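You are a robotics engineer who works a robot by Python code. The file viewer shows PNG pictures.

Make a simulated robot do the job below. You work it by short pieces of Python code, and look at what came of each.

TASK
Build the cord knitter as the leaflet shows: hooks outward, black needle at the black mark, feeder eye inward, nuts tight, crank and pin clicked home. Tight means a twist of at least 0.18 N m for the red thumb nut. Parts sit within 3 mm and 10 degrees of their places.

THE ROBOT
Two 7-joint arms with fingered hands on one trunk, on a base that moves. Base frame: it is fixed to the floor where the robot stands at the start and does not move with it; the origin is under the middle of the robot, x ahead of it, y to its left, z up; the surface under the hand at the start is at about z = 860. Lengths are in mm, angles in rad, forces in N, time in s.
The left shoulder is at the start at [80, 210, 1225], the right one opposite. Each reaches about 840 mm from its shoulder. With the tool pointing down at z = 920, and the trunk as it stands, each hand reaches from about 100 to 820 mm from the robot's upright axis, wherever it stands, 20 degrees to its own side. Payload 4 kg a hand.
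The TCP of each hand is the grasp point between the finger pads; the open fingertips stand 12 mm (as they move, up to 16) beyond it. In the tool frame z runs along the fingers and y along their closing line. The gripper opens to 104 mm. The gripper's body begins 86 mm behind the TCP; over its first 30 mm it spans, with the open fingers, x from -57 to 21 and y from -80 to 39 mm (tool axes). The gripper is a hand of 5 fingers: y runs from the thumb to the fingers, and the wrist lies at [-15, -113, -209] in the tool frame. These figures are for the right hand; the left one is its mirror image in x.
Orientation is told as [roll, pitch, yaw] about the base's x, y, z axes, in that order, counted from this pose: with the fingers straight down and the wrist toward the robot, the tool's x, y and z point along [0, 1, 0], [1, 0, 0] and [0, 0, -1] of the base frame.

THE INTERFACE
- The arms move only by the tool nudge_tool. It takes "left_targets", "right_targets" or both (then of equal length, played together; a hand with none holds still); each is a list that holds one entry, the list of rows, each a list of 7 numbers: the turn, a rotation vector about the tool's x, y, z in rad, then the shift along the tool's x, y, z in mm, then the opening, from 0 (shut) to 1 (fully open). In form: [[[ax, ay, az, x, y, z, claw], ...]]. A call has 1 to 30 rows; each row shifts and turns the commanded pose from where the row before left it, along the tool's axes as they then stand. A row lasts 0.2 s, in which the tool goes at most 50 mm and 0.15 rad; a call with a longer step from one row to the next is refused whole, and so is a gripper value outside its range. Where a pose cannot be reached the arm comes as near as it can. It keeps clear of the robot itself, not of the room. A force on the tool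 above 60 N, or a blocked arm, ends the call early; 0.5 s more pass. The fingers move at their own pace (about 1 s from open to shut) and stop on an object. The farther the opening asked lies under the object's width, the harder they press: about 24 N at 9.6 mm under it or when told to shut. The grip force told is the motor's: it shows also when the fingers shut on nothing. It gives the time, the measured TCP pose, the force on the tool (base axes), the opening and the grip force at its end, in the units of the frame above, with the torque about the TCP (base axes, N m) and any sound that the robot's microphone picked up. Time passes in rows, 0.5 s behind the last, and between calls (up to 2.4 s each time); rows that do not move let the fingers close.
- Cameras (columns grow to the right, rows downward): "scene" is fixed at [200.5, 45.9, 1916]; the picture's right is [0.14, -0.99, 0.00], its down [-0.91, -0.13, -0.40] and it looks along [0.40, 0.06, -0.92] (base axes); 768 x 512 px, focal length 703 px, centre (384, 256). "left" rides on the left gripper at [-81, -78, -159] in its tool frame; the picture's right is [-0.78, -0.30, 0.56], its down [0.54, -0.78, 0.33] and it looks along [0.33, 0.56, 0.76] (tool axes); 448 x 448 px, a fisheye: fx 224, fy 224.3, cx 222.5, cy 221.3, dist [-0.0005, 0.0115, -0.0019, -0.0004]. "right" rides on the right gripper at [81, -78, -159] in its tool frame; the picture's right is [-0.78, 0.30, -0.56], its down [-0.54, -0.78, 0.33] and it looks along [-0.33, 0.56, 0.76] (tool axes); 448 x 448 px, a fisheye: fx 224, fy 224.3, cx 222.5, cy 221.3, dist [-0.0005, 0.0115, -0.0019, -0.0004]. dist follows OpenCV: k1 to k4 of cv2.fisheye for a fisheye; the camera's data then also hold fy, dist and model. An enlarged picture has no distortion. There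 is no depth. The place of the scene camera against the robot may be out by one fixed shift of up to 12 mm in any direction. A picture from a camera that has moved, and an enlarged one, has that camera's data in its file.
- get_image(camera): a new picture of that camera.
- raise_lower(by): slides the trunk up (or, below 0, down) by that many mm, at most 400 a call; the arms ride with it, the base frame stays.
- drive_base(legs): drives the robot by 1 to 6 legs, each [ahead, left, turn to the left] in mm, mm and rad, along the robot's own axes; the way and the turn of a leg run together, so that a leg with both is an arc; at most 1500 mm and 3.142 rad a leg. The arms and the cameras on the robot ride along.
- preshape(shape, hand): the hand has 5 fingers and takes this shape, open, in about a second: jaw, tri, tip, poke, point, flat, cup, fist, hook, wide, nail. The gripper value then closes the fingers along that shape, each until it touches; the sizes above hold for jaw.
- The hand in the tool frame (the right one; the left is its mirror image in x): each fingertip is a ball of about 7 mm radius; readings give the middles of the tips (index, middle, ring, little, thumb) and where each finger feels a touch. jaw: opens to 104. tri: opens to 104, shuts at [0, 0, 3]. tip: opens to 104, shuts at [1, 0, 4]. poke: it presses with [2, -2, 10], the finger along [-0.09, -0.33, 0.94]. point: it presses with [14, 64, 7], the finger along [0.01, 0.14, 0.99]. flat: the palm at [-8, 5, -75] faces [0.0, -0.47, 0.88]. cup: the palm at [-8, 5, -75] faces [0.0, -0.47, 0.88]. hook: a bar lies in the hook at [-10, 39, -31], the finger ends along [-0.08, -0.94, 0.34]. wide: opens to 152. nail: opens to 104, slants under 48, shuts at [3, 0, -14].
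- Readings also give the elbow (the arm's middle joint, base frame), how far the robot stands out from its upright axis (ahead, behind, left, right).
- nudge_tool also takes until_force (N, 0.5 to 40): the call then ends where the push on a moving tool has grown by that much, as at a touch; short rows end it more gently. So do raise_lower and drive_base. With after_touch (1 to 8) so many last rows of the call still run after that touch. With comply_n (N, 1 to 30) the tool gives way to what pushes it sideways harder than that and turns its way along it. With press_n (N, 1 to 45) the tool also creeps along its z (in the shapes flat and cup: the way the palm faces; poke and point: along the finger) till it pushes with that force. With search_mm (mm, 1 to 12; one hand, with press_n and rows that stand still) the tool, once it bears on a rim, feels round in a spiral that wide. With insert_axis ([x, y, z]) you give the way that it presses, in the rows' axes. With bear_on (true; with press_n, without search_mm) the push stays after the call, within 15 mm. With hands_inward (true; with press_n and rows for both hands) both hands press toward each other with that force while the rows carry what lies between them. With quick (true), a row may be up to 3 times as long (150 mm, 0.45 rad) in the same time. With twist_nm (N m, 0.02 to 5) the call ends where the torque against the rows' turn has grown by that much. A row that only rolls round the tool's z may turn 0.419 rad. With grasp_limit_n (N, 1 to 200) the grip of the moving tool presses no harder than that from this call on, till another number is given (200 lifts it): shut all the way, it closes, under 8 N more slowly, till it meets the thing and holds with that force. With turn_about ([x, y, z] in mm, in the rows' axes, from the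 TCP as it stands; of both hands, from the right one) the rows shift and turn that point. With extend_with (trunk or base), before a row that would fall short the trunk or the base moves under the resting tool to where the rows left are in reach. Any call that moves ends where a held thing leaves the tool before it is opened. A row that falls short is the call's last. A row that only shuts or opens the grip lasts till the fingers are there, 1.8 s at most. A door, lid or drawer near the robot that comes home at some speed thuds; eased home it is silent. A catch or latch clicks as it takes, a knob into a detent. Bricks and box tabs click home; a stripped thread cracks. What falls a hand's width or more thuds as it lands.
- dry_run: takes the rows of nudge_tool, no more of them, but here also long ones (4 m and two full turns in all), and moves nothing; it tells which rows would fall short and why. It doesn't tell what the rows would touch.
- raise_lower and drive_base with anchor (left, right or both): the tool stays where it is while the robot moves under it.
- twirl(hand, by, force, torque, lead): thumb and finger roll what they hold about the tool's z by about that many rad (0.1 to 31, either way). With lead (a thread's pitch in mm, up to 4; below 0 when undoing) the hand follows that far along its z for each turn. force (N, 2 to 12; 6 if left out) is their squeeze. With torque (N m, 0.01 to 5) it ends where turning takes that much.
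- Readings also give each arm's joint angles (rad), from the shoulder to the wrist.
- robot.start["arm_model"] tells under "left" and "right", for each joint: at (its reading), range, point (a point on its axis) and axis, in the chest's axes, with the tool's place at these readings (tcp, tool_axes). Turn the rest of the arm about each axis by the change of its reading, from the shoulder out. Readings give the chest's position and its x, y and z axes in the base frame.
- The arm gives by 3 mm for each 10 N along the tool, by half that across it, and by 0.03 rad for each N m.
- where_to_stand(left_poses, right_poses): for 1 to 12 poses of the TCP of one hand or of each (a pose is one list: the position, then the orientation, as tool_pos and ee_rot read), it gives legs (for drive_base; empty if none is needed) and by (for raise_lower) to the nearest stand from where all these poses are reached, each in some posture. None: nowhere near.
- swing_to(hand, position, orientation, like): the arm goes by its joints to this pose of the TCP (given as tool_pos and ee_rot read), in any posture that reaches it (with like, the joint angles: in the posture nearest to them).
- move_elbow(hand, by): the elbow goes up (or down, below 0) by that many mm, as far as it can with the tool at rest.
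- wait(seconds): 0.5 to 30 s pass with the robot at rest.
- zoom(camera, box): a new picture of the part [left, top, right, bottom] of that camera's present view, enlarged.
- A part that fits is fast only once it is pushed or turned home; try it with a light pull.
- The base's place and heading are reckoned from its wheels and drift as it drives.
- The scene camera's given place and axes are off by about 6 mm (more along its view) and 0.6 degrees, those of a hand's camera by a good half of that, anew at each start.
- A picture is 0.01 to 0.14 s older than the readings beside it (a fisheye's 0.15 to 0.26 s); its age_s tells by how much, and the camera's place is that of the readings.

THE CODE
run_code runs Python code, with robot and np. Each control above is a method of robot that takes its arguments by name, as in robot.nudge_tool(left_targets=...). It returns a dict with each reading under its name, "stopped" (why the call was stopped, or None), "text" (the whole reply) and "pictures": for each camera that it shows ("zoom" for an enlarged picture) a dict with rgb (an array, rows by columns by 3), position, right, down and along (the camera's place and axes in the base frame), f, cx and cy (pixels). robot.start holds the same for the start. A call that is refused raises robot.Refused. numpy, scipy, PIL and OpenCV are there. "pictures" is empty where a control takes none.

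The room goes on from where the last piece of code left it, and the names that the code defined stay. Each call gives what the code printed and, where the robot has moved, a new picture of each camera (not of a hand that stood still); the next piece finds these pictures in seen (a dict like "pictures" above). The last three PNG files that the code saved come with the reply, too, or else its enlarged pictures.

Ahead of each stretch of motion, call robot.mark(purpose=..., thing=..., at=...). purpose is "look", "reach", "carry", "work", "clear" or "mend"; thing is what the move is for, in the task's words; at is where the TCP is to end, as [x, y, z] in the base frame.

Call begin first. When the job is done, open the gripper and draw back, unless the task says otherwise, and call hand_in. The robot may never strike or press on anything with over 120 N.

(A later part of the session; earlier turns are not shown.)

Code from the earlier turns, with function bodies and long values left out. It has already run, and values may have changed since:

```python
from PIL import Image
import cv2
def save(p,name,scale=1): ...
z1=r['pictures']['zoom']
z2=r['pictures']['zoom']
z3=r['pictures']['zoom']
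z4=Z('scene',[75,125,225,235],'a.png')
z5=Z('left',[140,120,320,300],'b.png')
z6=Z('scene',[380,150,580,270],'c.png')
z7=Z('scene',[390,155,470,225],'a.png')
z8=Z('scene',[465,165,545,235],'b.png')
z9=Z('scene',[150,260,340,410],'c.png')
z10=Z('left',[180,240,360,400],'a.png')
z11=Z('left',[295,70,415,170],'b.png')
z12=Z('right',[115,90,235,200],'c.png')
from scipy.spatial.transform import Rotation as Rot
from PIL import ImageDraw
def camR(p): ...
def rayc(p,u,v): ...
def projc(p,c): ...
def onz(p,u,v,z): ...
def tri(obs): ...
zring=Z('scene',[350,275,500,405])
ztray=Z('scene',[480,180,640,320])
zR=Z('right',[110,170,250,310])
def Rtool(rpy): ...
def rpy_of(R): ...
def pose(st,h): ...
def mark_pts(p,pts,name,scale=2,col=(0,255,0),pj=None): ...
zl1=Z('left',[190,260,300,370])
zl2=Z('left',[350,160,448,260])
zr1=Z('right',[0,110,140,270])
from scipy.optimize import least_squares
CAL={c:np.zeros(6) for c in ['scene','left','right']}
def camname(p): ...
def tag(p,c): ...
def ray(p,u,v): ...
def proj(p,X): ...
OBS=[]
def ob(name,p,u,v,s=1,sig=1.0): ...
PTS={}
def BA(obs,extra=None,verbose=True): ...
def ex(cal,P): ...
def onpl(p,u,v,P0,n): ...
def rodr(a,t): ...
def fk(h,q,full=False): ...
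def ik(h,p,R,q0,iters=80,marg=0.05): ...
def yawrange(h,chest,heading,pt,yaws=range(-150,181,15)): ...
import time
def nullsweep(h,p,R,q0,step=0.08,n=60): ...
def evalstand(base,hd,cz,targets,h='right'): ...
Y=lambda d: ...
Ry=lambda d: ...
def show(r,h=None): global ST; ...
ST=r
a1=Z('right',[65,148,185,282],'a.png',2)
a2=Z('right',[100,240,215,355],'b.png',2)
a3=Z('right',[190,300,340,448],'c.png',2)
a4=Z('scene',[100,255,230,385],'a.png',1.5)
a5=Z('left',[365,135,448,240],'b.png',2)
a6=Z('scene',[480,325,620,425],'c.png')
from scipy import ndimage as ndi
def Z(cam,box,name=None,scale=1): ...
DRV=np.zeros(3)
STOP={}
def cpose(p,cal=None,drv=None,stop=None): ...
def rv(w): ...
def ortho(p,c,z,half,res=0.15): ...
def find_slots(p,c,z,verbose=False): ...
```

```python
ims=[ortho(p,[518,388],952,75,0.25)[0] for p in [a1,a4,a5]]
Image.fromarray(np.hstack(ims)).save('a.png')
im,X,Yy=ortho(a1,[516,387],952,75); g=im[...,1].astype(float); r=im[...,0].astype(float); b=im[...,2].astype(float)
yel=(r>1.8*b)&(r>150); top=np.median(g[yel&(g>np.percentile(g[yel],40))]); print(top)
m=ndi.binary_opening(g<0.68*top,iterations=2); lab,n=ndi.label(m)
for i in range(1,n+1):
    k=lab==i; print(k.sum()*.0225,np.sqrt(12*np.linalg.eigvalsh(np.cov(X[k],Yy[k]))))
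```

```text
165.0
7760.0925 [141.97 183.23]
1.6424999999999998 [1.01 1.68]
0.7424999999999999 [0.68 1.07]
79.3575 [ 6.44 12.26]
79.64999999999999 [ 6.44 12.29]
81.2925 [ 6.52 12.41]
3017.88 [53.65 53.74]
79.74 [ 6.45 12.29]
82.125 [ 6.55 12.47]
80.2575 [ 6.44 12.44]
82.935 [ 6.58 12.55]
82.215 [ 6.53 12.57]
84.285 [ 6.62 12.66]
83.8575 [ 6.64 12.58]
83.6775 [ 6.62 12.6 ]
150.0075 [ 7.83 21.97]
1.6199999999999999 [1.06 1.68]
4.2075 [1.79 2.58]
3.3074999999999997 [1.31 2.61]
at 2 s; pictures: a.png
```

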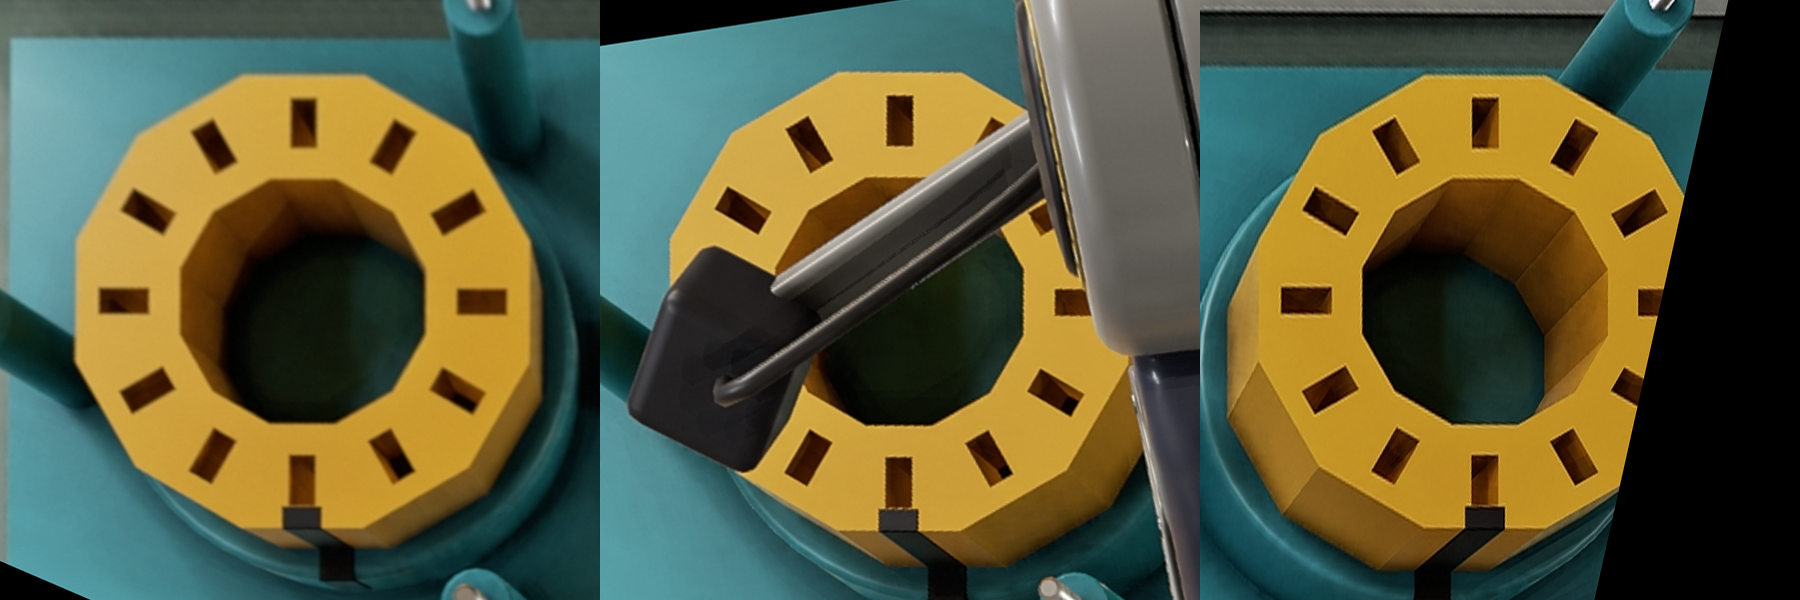

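```python
def find_slots(p,c,z,verbose=False):
    im,X,Yy=ortho(p,c,z,75); g=im[...,1].astype(float); r=im[...,0].astype(float); b=im[...,2].astype(float)
    yel=(r>1.8*b)&(r>130)
    if yel.sum()<500: return {}
    top=np.median(g[yel&(g>np.percentile(g[yel],40))])
    m=ndi.binary_opening(g<0.68*top,iterations=2); lab,n=ndi.label(m); out={}
    for i in range(1,n+1):
        k=lab==i; A=k.sum()*0.15**2
        if 72<A<95:
            x,y=X[k].mean(),Yy[k].mean(); ev=np.sqrt(12*np.linalg.eigvalsh(np.cov(X[k],Yy[k])))
            rr=np.hypot(x-c[0],y-c[1]); ang=np.degrees(np.arctan2(y-c[1],x-c[0]))%360
            rim=ndi.binary_dilation(k,iterations=8)&~ndi.binary_dilation(k,iterations=5)
            if 35<rr<55 and 11.9<ev[1]<13.3 and 6.1<ev[0]<7.2 and yel[rim].mean()>0.97:
                out[int(round(ang/30)*30)%360]=proj(p,[x,y,z])
                if verbose: print(int(round(ang/30)*30)%360,round(x,1),round(y,1),round(A),ev)
    return out
OBS=[o for o in OBS if not o[0].startswith('slot')]
def addslots(p,c=None,z=None):
    s=find_slots(p,CYL[:2] if c is None else c,CYL[2] if z is None else z)
    for k,uv in s.items(): OBS.append(('slot%d'%k,p,uv[0],uv[1],0.5))
    return sorted(s)
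for p in [a1,a4,a5,z9,zl1]: print(p['cam'],addslots(p,[518,388],952))
ob('studN',a1,237,735,2);ob('studN',a4,729,574,1.5)
ob('studL',a1,301,88,2);ob('studL',a4,281,192,1.5);ob('studL',a5,152,498,2);ob('studL',zl1,47,540,2)
ob('studF',zl1,335,73,2);ob('studF',a5,834,119,2);ob('studF',a1,833,447,2,2)
ob('pinhole',a2,719,267,2);ob('crankstud',a2,367,510,2);ob('plFR',a2,850,290,2);ob('plNR',a2,205,853,2);ob('ringL',a2,828,701,2)
ob('plFL',a1,568,132,2);ob('plFL',a5,17,394,2)
ob('plNL',a4,194,693,1.5);ob('plNL',z10,96,292)
ob('ringL',a3,56,319,2);ob('ringF',a3,161,365,2);ob('ringN',a3,72,517,2);ob('spool',a3,223,412,2);ob('nut3',a3,231,603,2);ob('nut3',a6,625,169);ob('nut3',zR,329,317);ob('nut2',a3,288,433,2);ob('nut1',a3,307,378,2)
ob('sockFR',a1,667,770,2);ob('sockFR',a2,481,194,2);ob('sockFR',z9,406,184);ob('sockFR',zl1,692,234,2)
ob('sockNL',a1,566,745,2,3);
OBS=[o for o in OBS if o[0]!='sockNL' and not(o[0]=='fa1' and o[1] is z5)]
CYL=np.array([518,388,952,45,0.0])
def slotpos(k,C=None):
    C=CYL if C is None else C; a=np.radians(k)+C[4]; return np.array([C[0]+C[3]*np.cos(a),C[1]+C[3]*np.sin(a),C[2]])
def BA(obs,extra=None,verbose=True,sp=0.5,sr=0.0012):
    names=sorted({o[0] for o in obs if not o[0].startswith('slot')}); cams=['scene','left','right']
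    stops=sorted({(o[1]['cam'],o[1]['stop']) for o in obs if o[1]['cam']!='scene'})
    x0=np.concatenate([CAL[c] for c in cams]+[DRV,CYL]+[STOP.get(s,np.zeros(6)) for s in stops]+[PTS[n] if n in PTS else tri([(o[1],o[2],o[3]) for o in obs if o[0]==n])[0] for n in names])
    pr={'scene':[.008]*3+[9]*3,'left':[.004]*3+[2]*3,'right':[.004]*3+[2]*3}; k0=26+6*len(stops)
    def unp(x): return {c:x[6*i:6*i+6] for i,c in enumerate(cams)},x[18:21],x[21:26],{s:x[26+6*i:32+6*i] for i,s in enumerate(stops)},{n:x[k0+3*i:k0+3+3*i] for i,n in enumerate(names)}
    def res(x):
        cal,drv,cyl,st,pts=unp(x); r=[]; cache={}
        for n,p,u,v,s in obs:
            if id(p) not in cache: cache[id(p)]=cpose(p,cal,drv,st)
            o,R=cache[id(p)]; X=slotpos(int(n[4:]),cyl) if n.startswith('slot') else pts[n]
            r.append((projc(p,R.T@(X-o))-[u,v])/s)
        r+=[cal[c]/pr[c] for c in cams]+[drv/[4,4,.01]]+[st[s]/([sr]*3+[sp]*3) for s in stops]
        if extra: r.append(np.array(extra(cal,pts,cyl)))
        return np.concatenate(r)
    s=least_squares(res,x0,x_scale='jac',loss='soft_l1',f_scale=1.5,max_nfev=25)
    cal,drv,cyl,st,pts=unp(s.x); CAL.update(cal); PTS.update(pts); DRV[:]=drv; CYL[:]=cyl; STOP.update(st)
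    r=res(s.x)[:2*len(obs)].reshape(-1,2)
    sd=np.sqrt(np.diag(np.linalg.pinv(s.jac.T@s.jac)))
    for i,c in enumerate(cams): print(c,np.degrees(CAL[c][:3]),CAL[c][3:],'sd',sd[6*i+3:6*i+6])
    print('drv',DRV[:2],np.degrees(DRV[2]),'cyl',CYL[:4],np.degrees(CYL[4]),'sd',sd[21:25],'slot rms',np.sqrt(np.mean([r[i]@r[i] for i,o in enumerate(obs) if o[0].startswith('slot')])))
    if verbose:
        for s_ in stops: print(s_,np.degrees(STOP[s_][:3]),STOP[s_][3:])
        for n in names: print(n,PTS[n],[round(float(np.hypot(*r[i])),1) for i,o in enumerate(obs) if o[0]==n])
def ex(cal,P,C):
    return [(P[k][2]-P['plFR'][2])/.3 for k in ['plNR','pinhole','plFL','plNL']]+[(P['ringF'][2]-P['ringL'][2])/.3,(P['ringF'][2]-P['ringN'][2])/.3,(P['nut1'][2]-P['nut2'][2])/.3,(P['nut3'][2]-P['nut2'][2])/.3,(P['leafBR'][2]-861)/3,(P['studN'][2]-P['studL'][2])/.3,(P['studF'][2]-P['studL'][2])/.3]
t0=time.time();BA(OBS,ex);print(time.time()-t0)
```

```text
right [0, 30, 60, 90, 120, 150, 210, 240, 270, 300, 330]
scene [0, 30, 60, 150, 210, 240]
left [0, 30, 60, 90, 120, 150, 210, 300, 330]
scene [210, 240, 270, 300]
left [90, 120, 150, 270, 300, 330]
scene [ 0.27  0.31 -0.54] [  1.08 -10.15   2.02] sd [3.69 3.72 4.59]
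left [0.02 0.15 0.21] [-1.75  0.39 -1.58] sd [1.91 1.59 1.73]
right [-0.14  0.34 -0.34] [-0.79  0.88  2.87] sd [1.62 1.66 1.83]
drv [1.24 0.36] -0.05607666431443853 cyl [520.03 388.27 948.12  45.35] -0.19281488582057082 sd [2.09 1.73 2.46 0.28] slot rms 0.24856599438247332
('left', 0) [ 0.01 -0.01  0.  ] [ 0.21  0.07 -0.  ]
('left', 2.5) [-0.03  0.01 -0.03] [-0.21 -0.14  0.11]
('right', 0) [-0.03  0.02  0.02] [-0.19 -0.07 -0.15]
('right', 2.5) [ 0.   -0.01 -0.01] [ 0.16  0.13 -0.  ]
crankstud [469.36 242.34 915.56] [0.3, 0.6, 0.3]
fa1 [693.43 197.23 930.06] [0.1, 0.2]
fa2 [658.9  197.07 870.3 ] [0.4, 0.8, 0.1]
fa3 [659.13 295.59 870.32] [0.3, 2.0, 0.8]
leafBR [653.19 161.25 862.04] [0.6, 1.1, 0.3]
nut1 [ 825.43 -258.55  874.76] [0.5, 1.0, 0.6]
nut2 [ 736.94 -250.34  874.7 ] [0.8, 1.2, 0.4]
nut3 [ 551.71 -241.18  874.72] [0.5, 0.2, 0.3]
pinhole [590.59 229.34 876.57] [0.5, 0.1, 0.6, 0.6]
pintop [ 783.54 -166.36  945.38] [0.6, 0.5, 1.0]
plFL [625.98 498.74 876.55] [0.4, 0.5]
plFR [625.33 196.64 876.52] [1.1, 0.3, 2.0, 0.7]
plNL [415.37 499.41 876.49] [0.3, 0.8]
plNR [414.13 195.99 876.43] [1.5, 2.1, 0.3]
ringF [625.09 -24.75 877.75] [0.1, 0.1, 0.1, 0.2, 0.5]
ringL [549.25 108.58 877.74] [0.1, 0.3, 0.2, 0.2, 0.2]
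ringN [471.64 -23.75 877.77] [0.2, 0.2, 0.2, 0.2]
sockFR [531.04 289.15 905.15] [0.6, 0.1, 0.7, 0.9]
spool [639.62 -93.73 911.75] [0.1, 0.1, 0.2, 0.6]
studF [596.42 343.56 969.1 ] [0.2, 0.2, 0.9]
studL [520.36 477.09 969.12] [0.5, 0.7, 0.4, 0.2]
studN [442.95 343.99 969.17] [0.4, 0.0, 1.4, 1.7]
8.465270042419434
at 2 s; pictures: none, as the robot has not moved
```

```python
robot.mark(purpose='reach',thing='black needle',at=[810,-106,965])
r=robot.preshape(shape='tip',hand='right'); show(r,'right'); print(r['right_fingertips'])
b1=Z('right',[170,150,370,350],'a.png',2)
from scipy.interpolate import PchipInterpolator, CubicSpline
from scipy.spatial.transform import Slerp
def path(h,wps,vmax=45,wmax=0.14,n=None,ease=True,start=None,o0=None):
    """wps: list of (pos,R,open). smooth curve through them -> list of poses"""
    P,R=start if start is not None else pose(ST,h)
    o0=OPEN[h] if o0 is None else o0
    Ps=[P]+[np.array(w[0],float) for w in wps]; Rs=[R]+[w[1] for w in wps]; Os=[o0]+[w[2] for w in wps]
    rvs=[Rot.from_matrix(Rs[i+1]@Rs[i].T).as_rotvec() for i in range(len(wps))]
    d=[max(np.linalg.norm(Ps[i+1]-Ps[i])/vmax,np.linalg.norm(rvs[i])/wmax,0.15) for i in range(len(wps))]
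    s=np.r_[0,np.cumsum(d)]; f=PchipInterpolator(s,np.array(Ps)); fo=PchipInterpolator(s,Os)
    def at(t):
        i=min(np.searchsorted(s,t,side='right')-1,len(d)-1); return f(t),rv(rvs[i]*(t-s[i])/d[i])@Rs[i],float(np.clip(fo(t),0,1))
    ts=np.linspace(0,s[-1],400); Q=[at(t) for t in ts]
    c=np.r_[0,np.cumsum([max(np.linalg.norm(Q[i+1][0]-Q[i][0])/vmax,np.linalg.norm(Rot.from_matrix(Q[i+1][1]@Q[i][1].T).as_rotvec())/wmax,1e-6) for i in range(399)])]
    def prof(N):
        if not ease or N<3: return np.ones(N)
        k=np.arange(N); return np.minimum(1,np.minimum((k+1)/2.5,(N-k)/3.0))
    N=1
    while prof(N).sum()<c[-1]: N+=1
    if n: N=max(N,n)
    u=np.cumsum(prof(N)); u=u/u[-1]*c[-1]
    return [(P,R,o0)]+[at(np.interp(x,c,ts)) for x in u]
def rows_of(ps):
    out=[]
    for (P,R,_),(P2,R2,o) in zip(ps[:-1],ps[1:]):
        out.append([*Rot.from_matrix(R.T@R2).as_rotvec(),*(R.T@(P2-P)),o])
    return [[float(v) for v in r] for r in out]
OPEN={'left':1.0,'right':1.0}
pr_=path('right',[((600,120,1080),Y(15),.6),((780,-80,1010),Y(0),.3),((810,-106,965),Y(0),.25)])
rr=rows_of(pr_); print(len(rr))
d=robot.dry_run(right_targets=[rr]); print(d['text']); print(d.keys())
```

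```text
t 3.4 stopped None
right pos [ 522.4  272.4 1106.2] rpy [ 0.    0.06 30.19] F [-0.2, -0.7, -1.0] M [-0.02, 0.01, -0.01] w 97.7 g 0.0 elb [281.5, 246.0, 1059.8]
[[-0.7, 57.7, 1.8], [-8.7, -2.9, -44.0], [-25.5, -8.3, -50.3], [-37.2, -9.2, -55.0], [0.3, -58.6, 1.8]]
14
every row is in reach
right fingertips at the last pose, as now bent (base frame): [[868.0, -108.0, 964.0], [806.0, -117.0, 1013.0], [803.0, -133.0, 1021.0], [802.0, -144.0, 1028.0], [750.0, -108.0, 964.0]]
dict_keys(['stopped', 'text', 'every row is in reach', 'right fingertips at the last pose, as now bent (base frame)', 'pictures'])
at 4 s; pictures: scene, right, a.png
```

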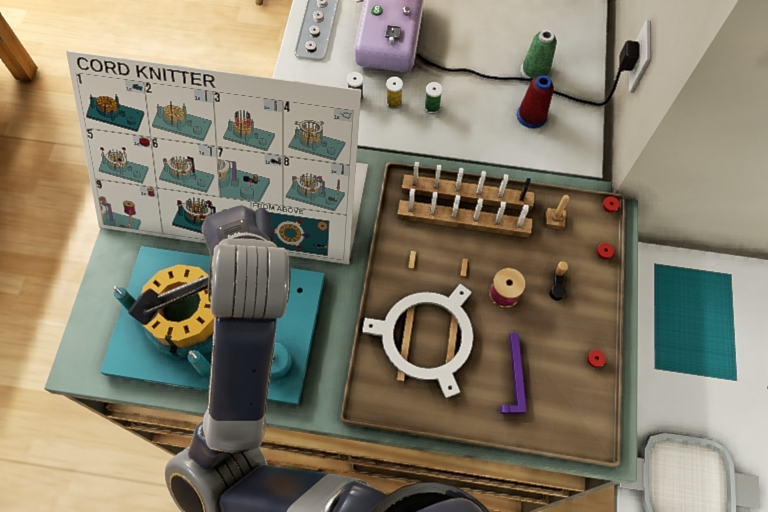

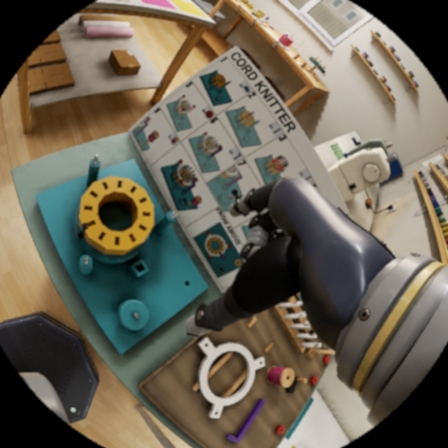

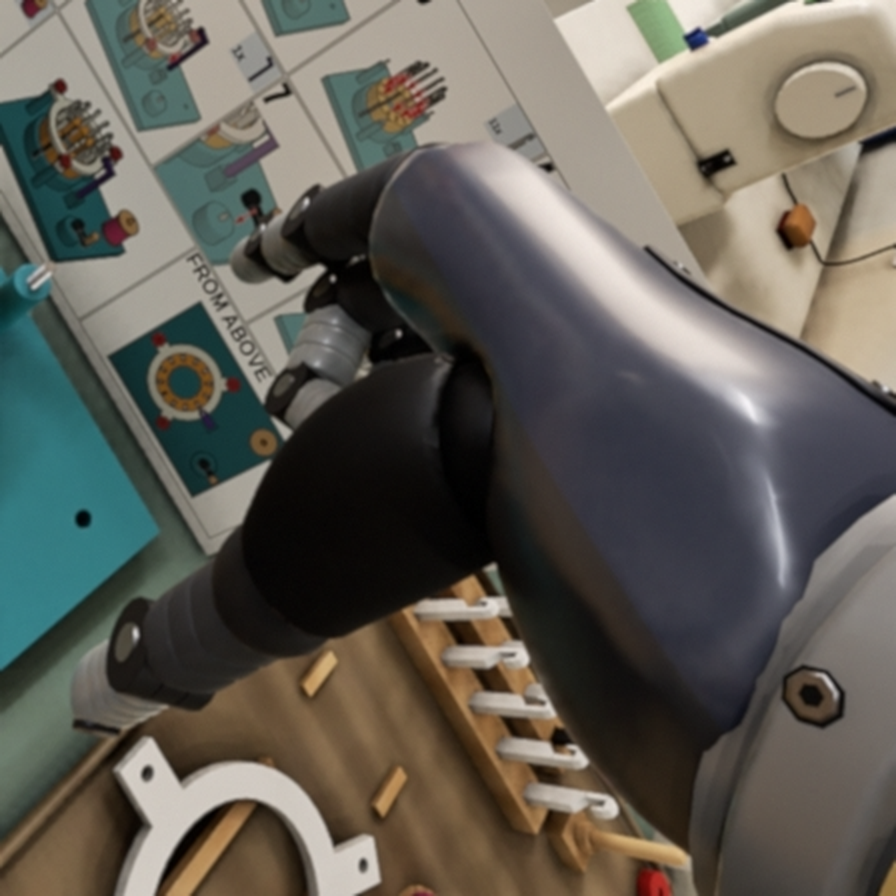

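```python
def go(h,wps,extra_rows=0,check=True,**kw):
    pk={k:kw.pop(k) for k in ['vmax','wmax','n','ease','start'] if k in kw}
    ps=path(h,wps,**pk); rr=rows_of(ps)
    rr+= [[0,0,0,0,0,0,rr[-1][6]]]*extra_rows
    assert len(rr)<=30,len(rr)
    if check:
        d=robot.dry_run(**{h+'_targets':[rr]})
        if 'every row is in reach' not in d['text']:
            print('DRY:',d['text']); raise RuntimeError('dry')
    r=robot.nudge_tool(**{h+'_targets':[rr]},**kw); OPEN[h]=rr[-1][6]; show(r,h)
    P,R=pose(r,h); print(' rows',len(rr),'err',P-ps[-1][0],np.degrees(Rot.from_matrix(R@ps[-1][1].T).as_rotvec()),'tips',r[h+'_fingertips'][0],r[h+'_fingertips'][4])
    for l in r['text'].split('\n'):
        k=l.split(':')[0]
        if k not in robot.start or k=='stopped': print('  >',l)
    return r
r=go('right',[((600,120,1080),Y(15),.6),((780,-80,1010),Y(0),.3),((810,-106,975),Y(0),.25)])
def around(cam,X,half,name=None,scale=2):
    """zoom on a world point; half = half width in pixels of the plain picture"""
    p=tag(robot.get_image(camera=cam)['pictures'][cam],cam); p['stop']=ST['t']
    u,v=proj(p,X); return Z(cam,[u-half,v-half,u+half,v+half],name,scale)
c1=around('right',(810,-106,920),40,'a.png')
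c2=around('right',(785,-30,900),90,'b.png')
```

```text
t 9.8 stopped None
right pos [ 810.6 -107.6  976.6] rpy [-0.11 -0.06  0.11] F [-0.9, -0.4, 0.2] M [-0.01, -0.04, 0.0] w 27.4 g 0.0 elb [493.8, 91.8, 1140.8]
 rows 14 err [ 0.6 -1.6  1.6] [-0.11 -0.06  0.11] tips [0.4, 19.2, 3.8] [-0.1, -21.7, 3.1]
  > right joints allow a turn about the tool's z of: [1.745, -1.047]
at 10 s; pictures: scene, right, a.png, b.png
```

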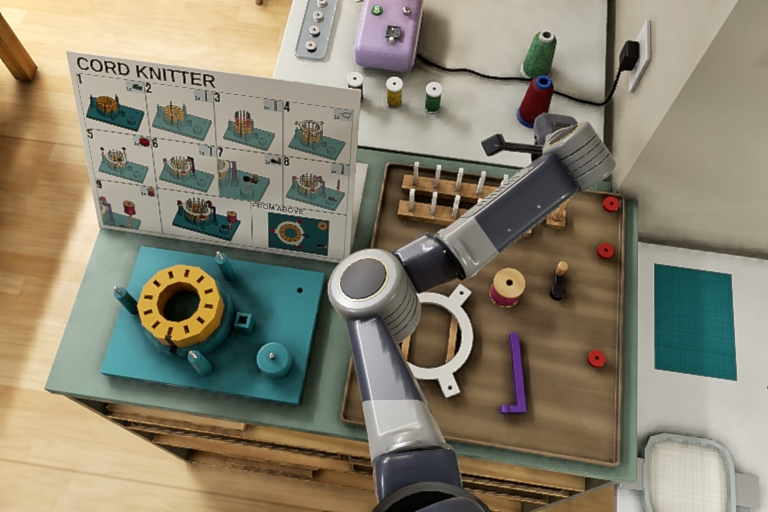

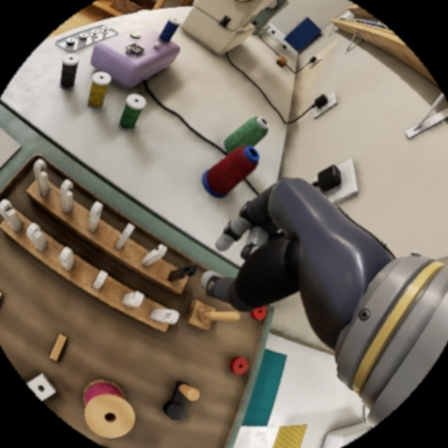

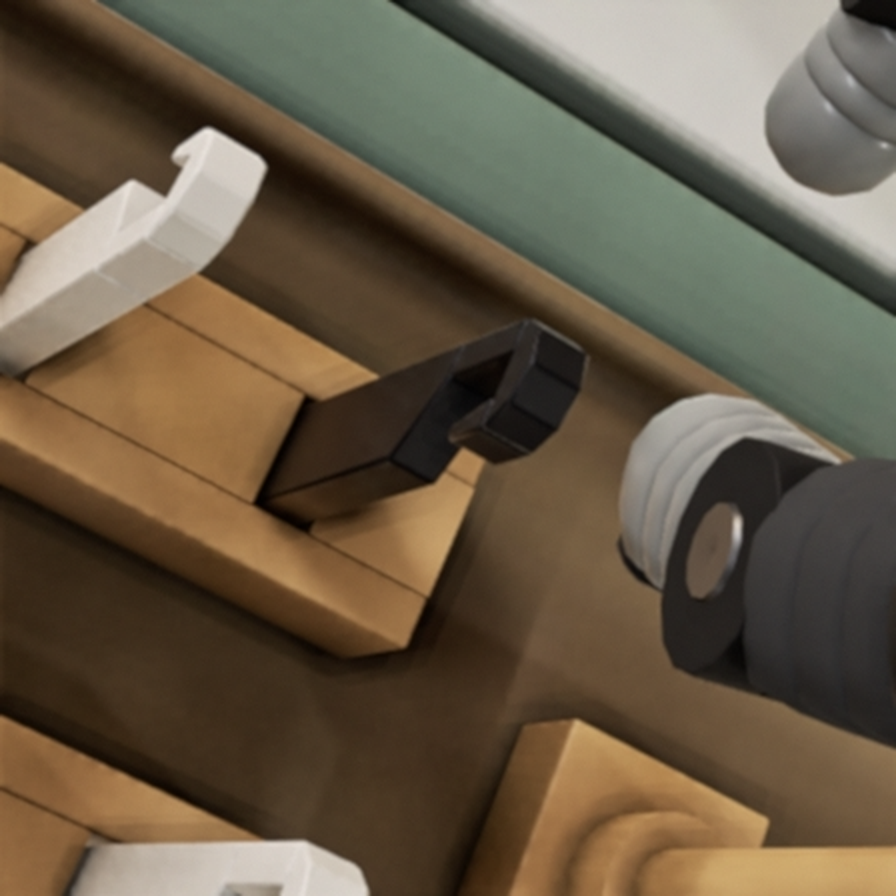

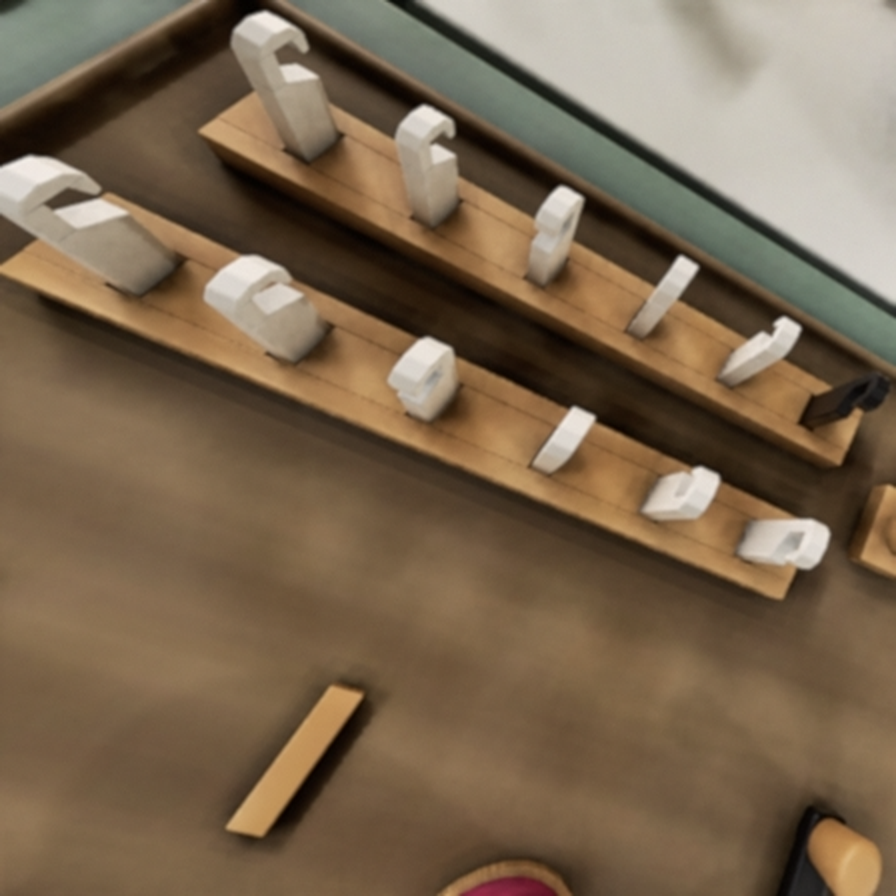

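```python
full=tag(seen['right'],'right'); full['stop']=ST['t']
def crops(cam,names,half=12,fname='a.png',cols=4,pts=None):
    out={};ims=[]
    fp=tag(robot.get_image(camera=cam)['pictures'][cam],cam); fp['stop']=ST['t']
    for i,n in enumerate(names):
        X=PTS[n] if pts is None else pts[i]
        u,v=proj(fp,X); H,W=fp['rgb'].shape[:2]
        p=Z(cam,[max(u-38,0),max(v-38,0),min(u+38,W),min(v+38,H)]); uu,vv=proj(p,X)
        s=np.linalg.norm(proj(p,X+cpose(p)[1][:,0])-[uu,vv]); k=300/(2*half*s)
        M=np.array([[k,0,150-k*(uu-.5)-.5],[0,k,150-k*(vv-.5)-.5]]); im=cv2.warpAffine(np.asarray(p['rgb']).astype(np.uint8),M,(300,300),flags=cv2.INTER_CUBIC)
        im=Image.fromarray(im); d=ImageDraw.Draw(im); d.text((3,3),n,fill=(0,255,0))
        for a,b in [((150,140),(150,146)),((150,154),(150,160)),((140,150),(146,150)),((154,150),(160,150))]: d.line([a,b],fill=(0,255,0))
        ims.append(np.array(im)); out[n]=(p,uu,vv,k,(i%cols)*300,(i//cols)*300)
    while len(ims)%cols: ims.append(np.zeros((300,300,3),np.uint8))
    Image.fromarray(np.vstack([np.hstack(ims[i:i+cols]) for i in range(0,len(ims),cols)])).save(fname); return out
def pick(cr,n,U,V,sig=1.0,add=True):
    p,uu,vv,k,ox,oy=cr[n]; u=uu+(U-ox-150)/k; v=vv+(V-oy-150)/k
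    if add: OBS.append((n,p,u,v,sig))
    return p,u,v
cr=crops('right',['spool','ringF','nut2','nut1'],fname='a.png')
c3=around('right',(770,60,910),42,'b.png')
c4=around('right',(760,-95,910),40,'c.png')
```

```text
Traceback (most recent call last):
  File "code23", line 22, in <module>
    c3=around('right',(770,60,910),42,'b.png')
  File "code22", line 21, in around
    u,v=proj(p,X); return Z(cam,[u-half,v-half,u+half,v+half],name,scale)
                          ~^^^^^^^^^^^^^^^^^^^^^^^^^^^^^^^^^^^^^^^^^^^^^^
  File "code18", line 8, in Z
    p=tag(robot.zoom(camera=cam,box=[float(b) for b in box])['pictures']['zoom'],cam); p['stop']=ST['t']
          ~~~~~~~~~~^^^^^^^^^^^^^^^^^^^^^^^^^^^^^^^^^^^^^^^^
Refused: -12.26083717709895 is not a number from 0 to 448
at 10 s; pictures: a.png
```

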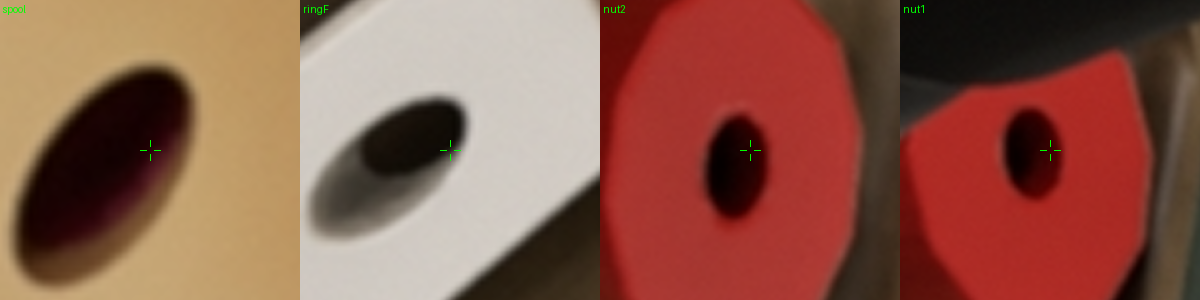

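```python
def around(cam,X,half,name=None,scale=2):
    p=tag(robot.get_image(camera=cam)['pictures'][cam],cam); p['stop']=ST['t']
    u,v=proj(p,X); H,W=p['rgb'].shape[:2]; u=np.clip(u,half,W-half); v=np.clip(v,half,H-half)
    return Z(cam,[u-half,v-half,u+half,v+half],name,scale)
pick(cr,'spool',104,176,2);pick(cr,'ringF',388,168,2);pick(cr,'nut2',736,165);pick(cr,'nut1',1032,153)
BA(OBS,ex,False)
def recrop(pairs,half=10,fname='a.png',cols=4):
    """pairs: (key,picture,X)"""
    out={};ims=[]
    for i,(n,p,X) in enumerate(pairs):
        X=np.array(X,float); uu,vv=proj(p,X)
        s=np.linalg.norm(proj(p,X+cpose(p)[1][:,0])-[uu,vv]); k=300/(2*half*s)
        M=np.array([[k,0,150-k*(uu-.5)-.5],[0,k,150-k*(vv-.5)-.5]]); im=cv2.warpAffine(np.asarray(p['rgb']).astype(np.uint8),M,(300,300),flags=cv2.INTER_CUBIC)
        im=Image.fromarray(im); d=ImageDraw.Draw(im); d.text((3,3),str(n),fill=(0,255,0))
        for a,b in [((150,140),(150,146)),((150,154),(150,160)),((140,150),(146,150)),((154,150),(160,150))]: d.line([a,b],fill=(0,255,0))
        ims.append(np.array(im)); out[n]=(p,uu,vv,k,(i%cols)*300,(i//cols)*300)
    while len(ims)%cols: ims.append(np.zeros((300,300,3),np.uint8))
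    Image.fromarray(np.vstack([np.hstack(ims[i:i+cols]) for i in range(0,len(ims),cols)])).save(fname); return out
c3=around('right',(770,60,910),45,'b.png')
c4=around('right',(760,-95,910),40,'c.png')
g={'bNL':tri([(c2,199/2,131/2),(z7,181,237)])[0],'fNR':tri([(c2,780/2,600/2),(z8,577,474)])[0],'bNR':tri([(c1,408/2,648/2),(z8,590,301)])[0],'fNL':tri([(z7,149,431),(z12,53,151)])[0]}
print(g)
cr=recrop([('bNL_s',z7,g['bNL']),('fNL_s',z7,g['fNL']),('bNR_s',z8,g['bNR']),('fNR_s',z8,g['fNR']),('bNL_r',c3,g['bNL']),('fNL_r',c3,g['fNL']),('bNR_r',c1,g['bNR']),('fNR_r',c4,g['fNR'])])
```

```text
scene [ 0.27  0.27 -0.63] [  0.05 -10.68   5.66] sd [3.09 3.38 2.12]
left [-0.01  0.13  0.14] [-1.12  0.2  -1.53] sd [1.68 1.55 1.74]
right [-0.07  0.32 -0.4 ] [-0.91  0.51  3.29] sd [1.44 1.47 1.76]
drv [1.68 2.04] -0.03777800283948243 cyl [519.85 388.56 949.41  45.15] -0.10641659406122547 sd [1.75 1.58 1.94 0.13] slot rms 0.23072401475805057
{'bNL': array([797.73,  96.73, 881.72]), 'fNR': array([ 746.19, -120.68,  890.35]), 'bNR': array([ 796.99, -124.02,  880.  ]), 'fNL': array([745.85,  96.66, 883.1 ])}
at 10 s; pictures: b.png, c.png, a.png
```

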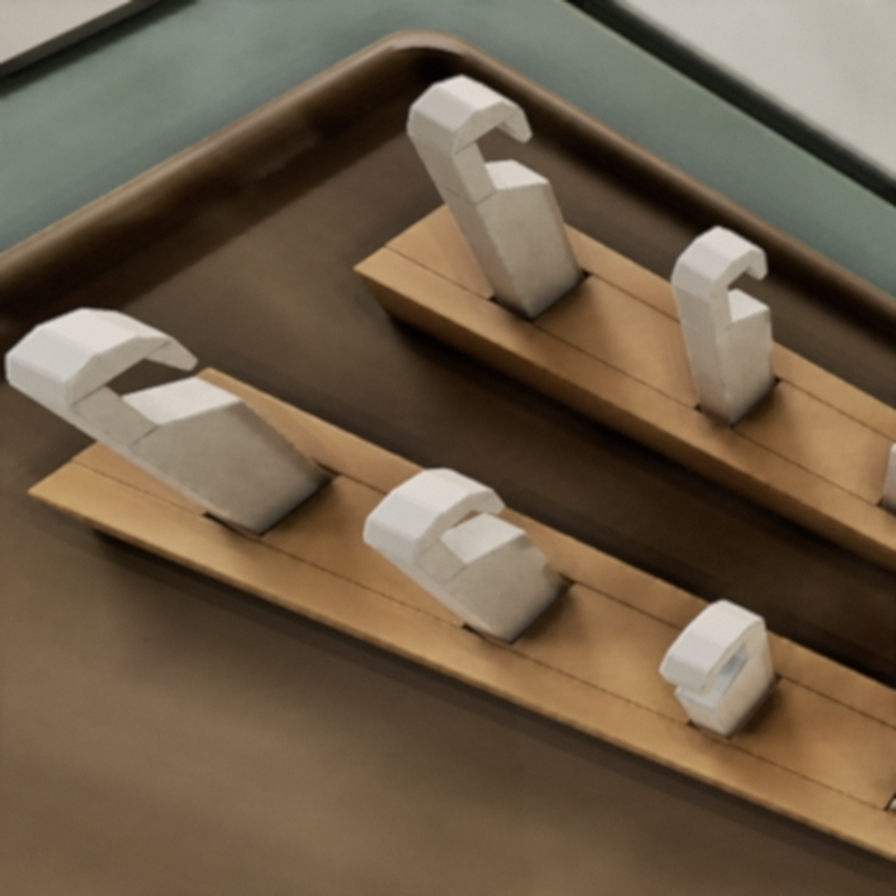

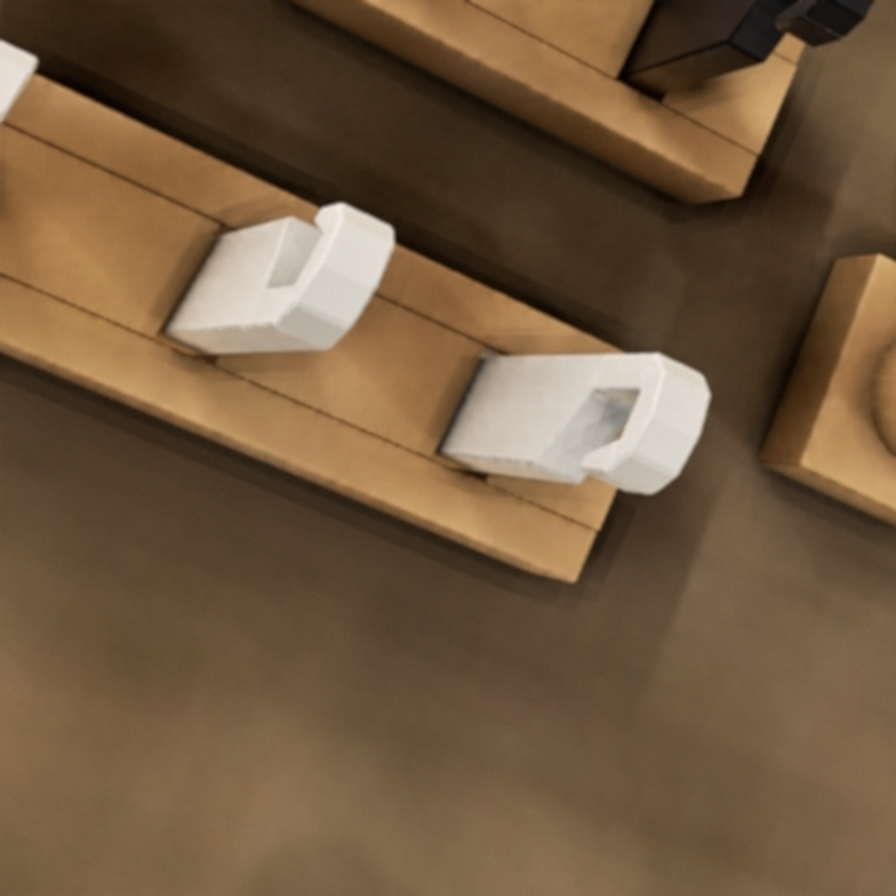

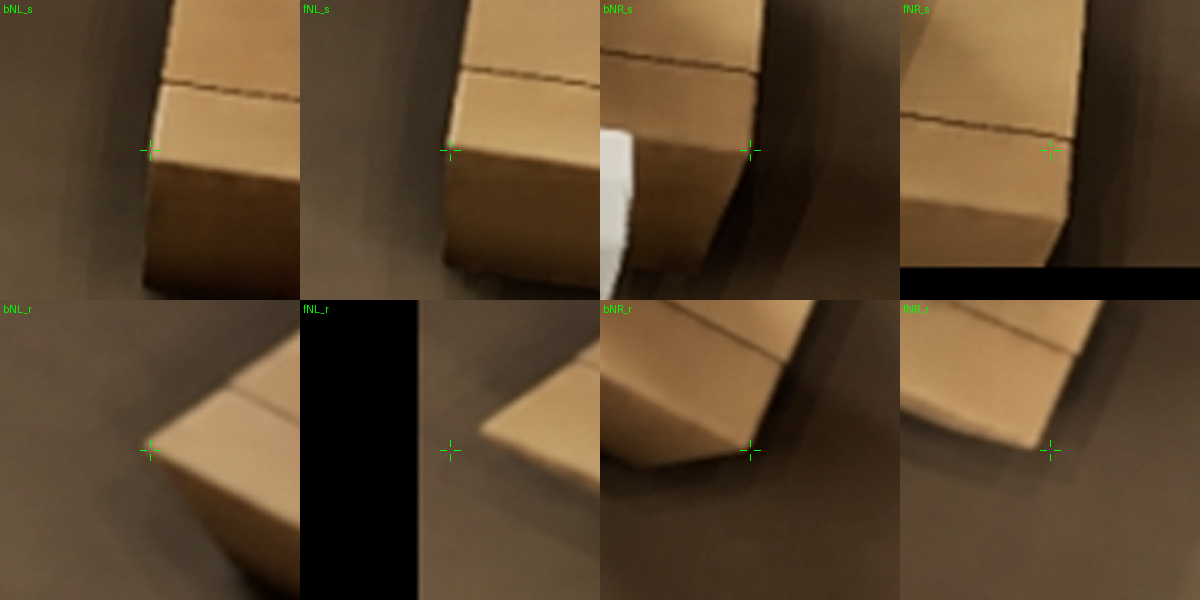

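```python
def pk(cr,key,name,U,V,sig=1.0):
    p,u,v=pick(cr,key,U,V,add=False); OBS.append((name,p,u,v,sig))
pk(cr,'bNL_s','bNL',151,160);pk(cr,'fNL_s','fNL',446,149);pk(cr,'bNR_s','bNR',751,154);pk(cr,'fNR_s','fNR',1067,218)
pk(cr,'bNL_r','bNL',144,446);pk(cr,'fNL_r','fNL',479,430);pk(cr,'bNR_r','bNR',747,449);pk(cr,'fNR_r','fNR',1035,449)
ob('fNL',z12,53,151);ob('fNR',z12,329,364)
ex0=ex
def ex(cal,P,C): return ex0(cal,P,C)+[(P[k][2]-P['fNL'][2])/.2 for k in ['bNL','bNR','fNR']]
BA(OBS,ex,False)
for k in ['fNL','fNR','bNL','bNR','plFR','studN','nut2']: print(k,PTS[k])
def rect(p,O,e1,e2,w,h,res=0.1,grid=5):
    """picture on plane; O = centre; e1 right, e2 up"""
    a=(np.arange(int(w/res))+.5)*res-w/2; b=h/2-(np.arange(int(h/res))+.5)*res
    B,A=np.meshgrid(b,a,indexing='ij'); X=np.array(O)+A[...,None]*np.array(e1)+B[...,None]*np.array(e2)
    o,R=cpose(p); C=(X-o)@R
    u=p['cx']+p['f']*C[...,0]/C[...,2]-.5; v=p['cy']+p['f']*C[...,1]/C[...,2]-.5
    im=Image.fromarray(cv2.remap(np.asarray(p['rgb']).astype(np.uint8),u.astype(np.float32),v.astype(np.float32),cv2.INTER_CUBIC)); d=ImageDraw.Draw(im)
    if grid:
        for t in np.arange(-(w/2//grid)*grid,w/2,grid):
            for s in np.arange(-(h/2//grid)*grid,h/2,grid):
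                x,y=(t+w/2)/res,(h/2-s)/res; r_=3 if (t==0 or s==0) else 1
                d.line([x-r_,y,x+r_,y],fill=(0,255,0)); d.line([x,y-r_,x,y+r_],fill=(0,255,0))
    return np.array(im)
zr=PTS['fNL'][2]
for nm,p,uv in [('blk NL',c1,(256,501)),('blk NR',c1,(311,532)),('blk FL',c1,(303,395)),('f6 NL',c4,(441,454)),('f6 NR',c4,(487,478)),('f6 FL',c4,(485,350)),('f5 NL',c4,(162,335)),('f5 NR',c4,(214,360)),('f1 NL',c3,(203,514)),('f1 NR',c3,(262,535)),('f1 FR',c3,(336,478)),('b1 NR',c3,(533,319)),('b1 FR',c3,(588,273))]:
    print(nm,onz(p,uv[0]/2,uv[1]/2,zr))
def overlay(p,segs=(),circ=(),name='a.png',scale=2):
    im=Image.fromarray(np.asarray(p['rgb']).astype(np.uint8)); im=im.resize((int(im.width*scale),int(im.height*scale)),Image.LANCZOS); d=ImageDraw.Draw(im)
    for s in segs:
        col=s[1] if isinstance(s,tuple) else (0,255,0); s=s[0] if isinstance(s,tuple) else s
        d.line([tuple(proj(p,X)*scale) for X in s],fill=col)
    for X,r_ in circ:
        o,R=cpose(p); n=(X-o)/np.linalg.norm(X-o); e1=np.cross(n,[0,0,1.]); e1/=np.linalg.norm(e1); e2=np.cross(n,e1)
        d.line([tuple(proj(p,X+r_*(np.cos(t)*e1+np.sin(t)*e2))*scale) for t in np.linspace(0,6.283,40)],fill=(255,0,0))
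    if name: im.save(name)
    return np.array(im)
P,R=pose(ST,'right'); c5=around('right',P,40)
overlay(c5,circ=[(P+R@np.array(ST['right_fingertips'][i]),7) for i in (0,1,4)],name='a.png')
```

```text
scene [ 0.33  0.18 -0.65] [  1.9  -10.11   5.99] sd [2.91 3.07 2.  ]
left [-0.    0.11  0.09] [-0.94  0.08 -1.74] sd [1.65 1.54 1.77]
right [-0.05  0.37 -0.44] [-0.84  0.52  3.31] sd [1.42 1.44 1.77]
drv [1.97 2.4 ] -0.06315168635184111 cyl [520.27 388.43 949.41  45.17] -0.06543455399326628 sd [1.73 1.57 1.95 0.12] slot rms 0.23321688602380988
fNL [747.6   97.1  881.36]
fNR [ 746.56 -123.39  881.39]
bNL [797.86  96.79 881.39]
bNR [ 796.76 -123.64  881.34]
plFR [625.62 197.87 878.09]
studN [443.58 344.11 970.4 ]
nut2 [ 736.82 -246.25  877.9 ]
blk NL [ 803.52 -100.22  881.36]
blk NR [ 803.31 -107.6   881.36]
blk FL [816.52 -99.82 881.36]
f6 NL [ 753.62 -100.6   881.36]
f6 NR [ 753.19 -107.24  881.36]
f6 FL [766.   -99.93 881.36]
f5 NL [753.63 -64.22 881.36]
f5 NR [753.37 -70.86 881.36]
f1 NL [754.03  81.05 881.36]
f1 NR [754.57  73.73 881.36]
f1 FR [766.48  73.48 881.36]
b1 NR [804.69  73.63 881.36]
b1 FR [817.39  73.9  881.36]
at 10 s; pictures: a.png
```

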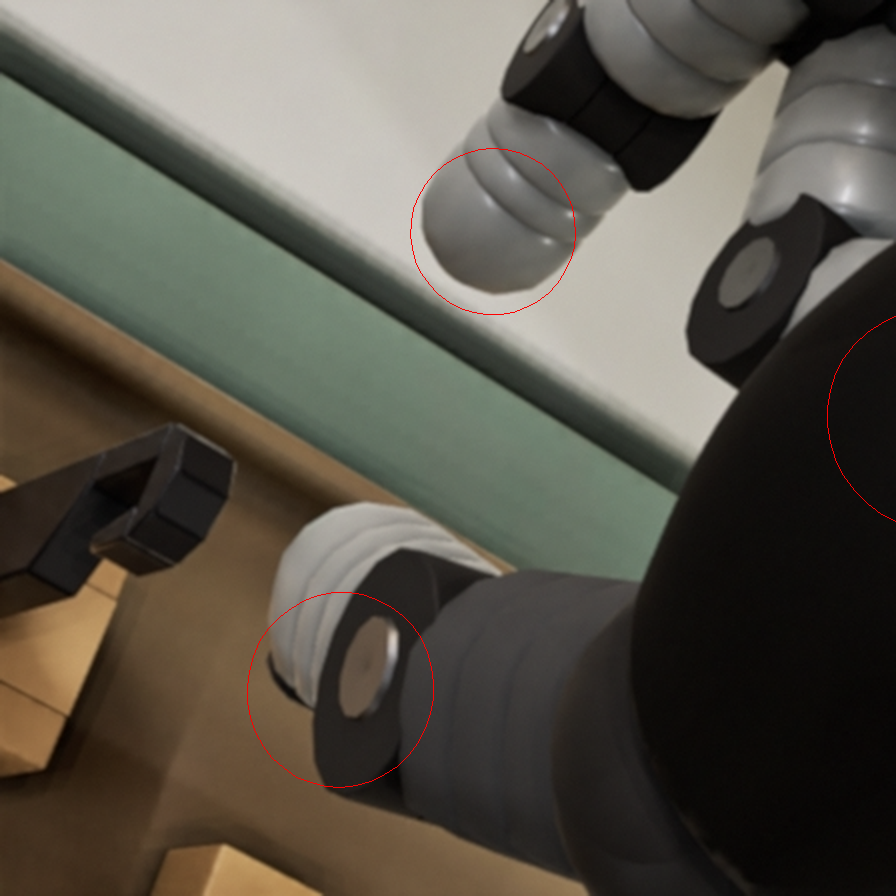

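```python
r=robot.get_image(camera='right'); print(r['text']); print(r.keys())
r=robot.wait(seconds=0.5); show(r,'right'); print(r['right_fingertips'], r['trunk travel left (down, up)'], r['chest position'])
ims=[rect(c1,(810,-100.9,912),(1,0,0),(0,0,1),30,70),rect(c3,(760.3,74.2,912),(1,0,0),(0,0,1),30,70),rect(c3,(810.7,74.2,912),(1,0,0),(0,0,1),30,70),rect(z11,(760,-101,912),(1,0,0),(0,0,1),30,70),rect(c4,(759.7,-101,912),(1,0,0),(0,0,1),30,70)]
Image.fromarray(np.hstack(ims)).save('a.png')
```

```text
taken
dict_keys(['stopped', 'text', 'taken', 'pictures'])
t 10.3 stopped None
right pos [ 812.2 -109.   977.2] rpy [-0.23 -0.06  0.23] F [-0.4, 0.1, -0.7] M [0.0, 0.02, -0.01] w 27.9 g 0.1 elb [495.5, 94.7, 1137.8]
[[0.4, 19.2, 3.8], [-8.8, -4.6, -46.9], [-24.8, -6.8, -55.3], [-37.2, -8.2, -61.1], [-0.1, -21.7, 3.1]] [-600.0, 240.0] [48.4, 146.1, 1222.6]
at 10 s; pictures: scene, a.png
```

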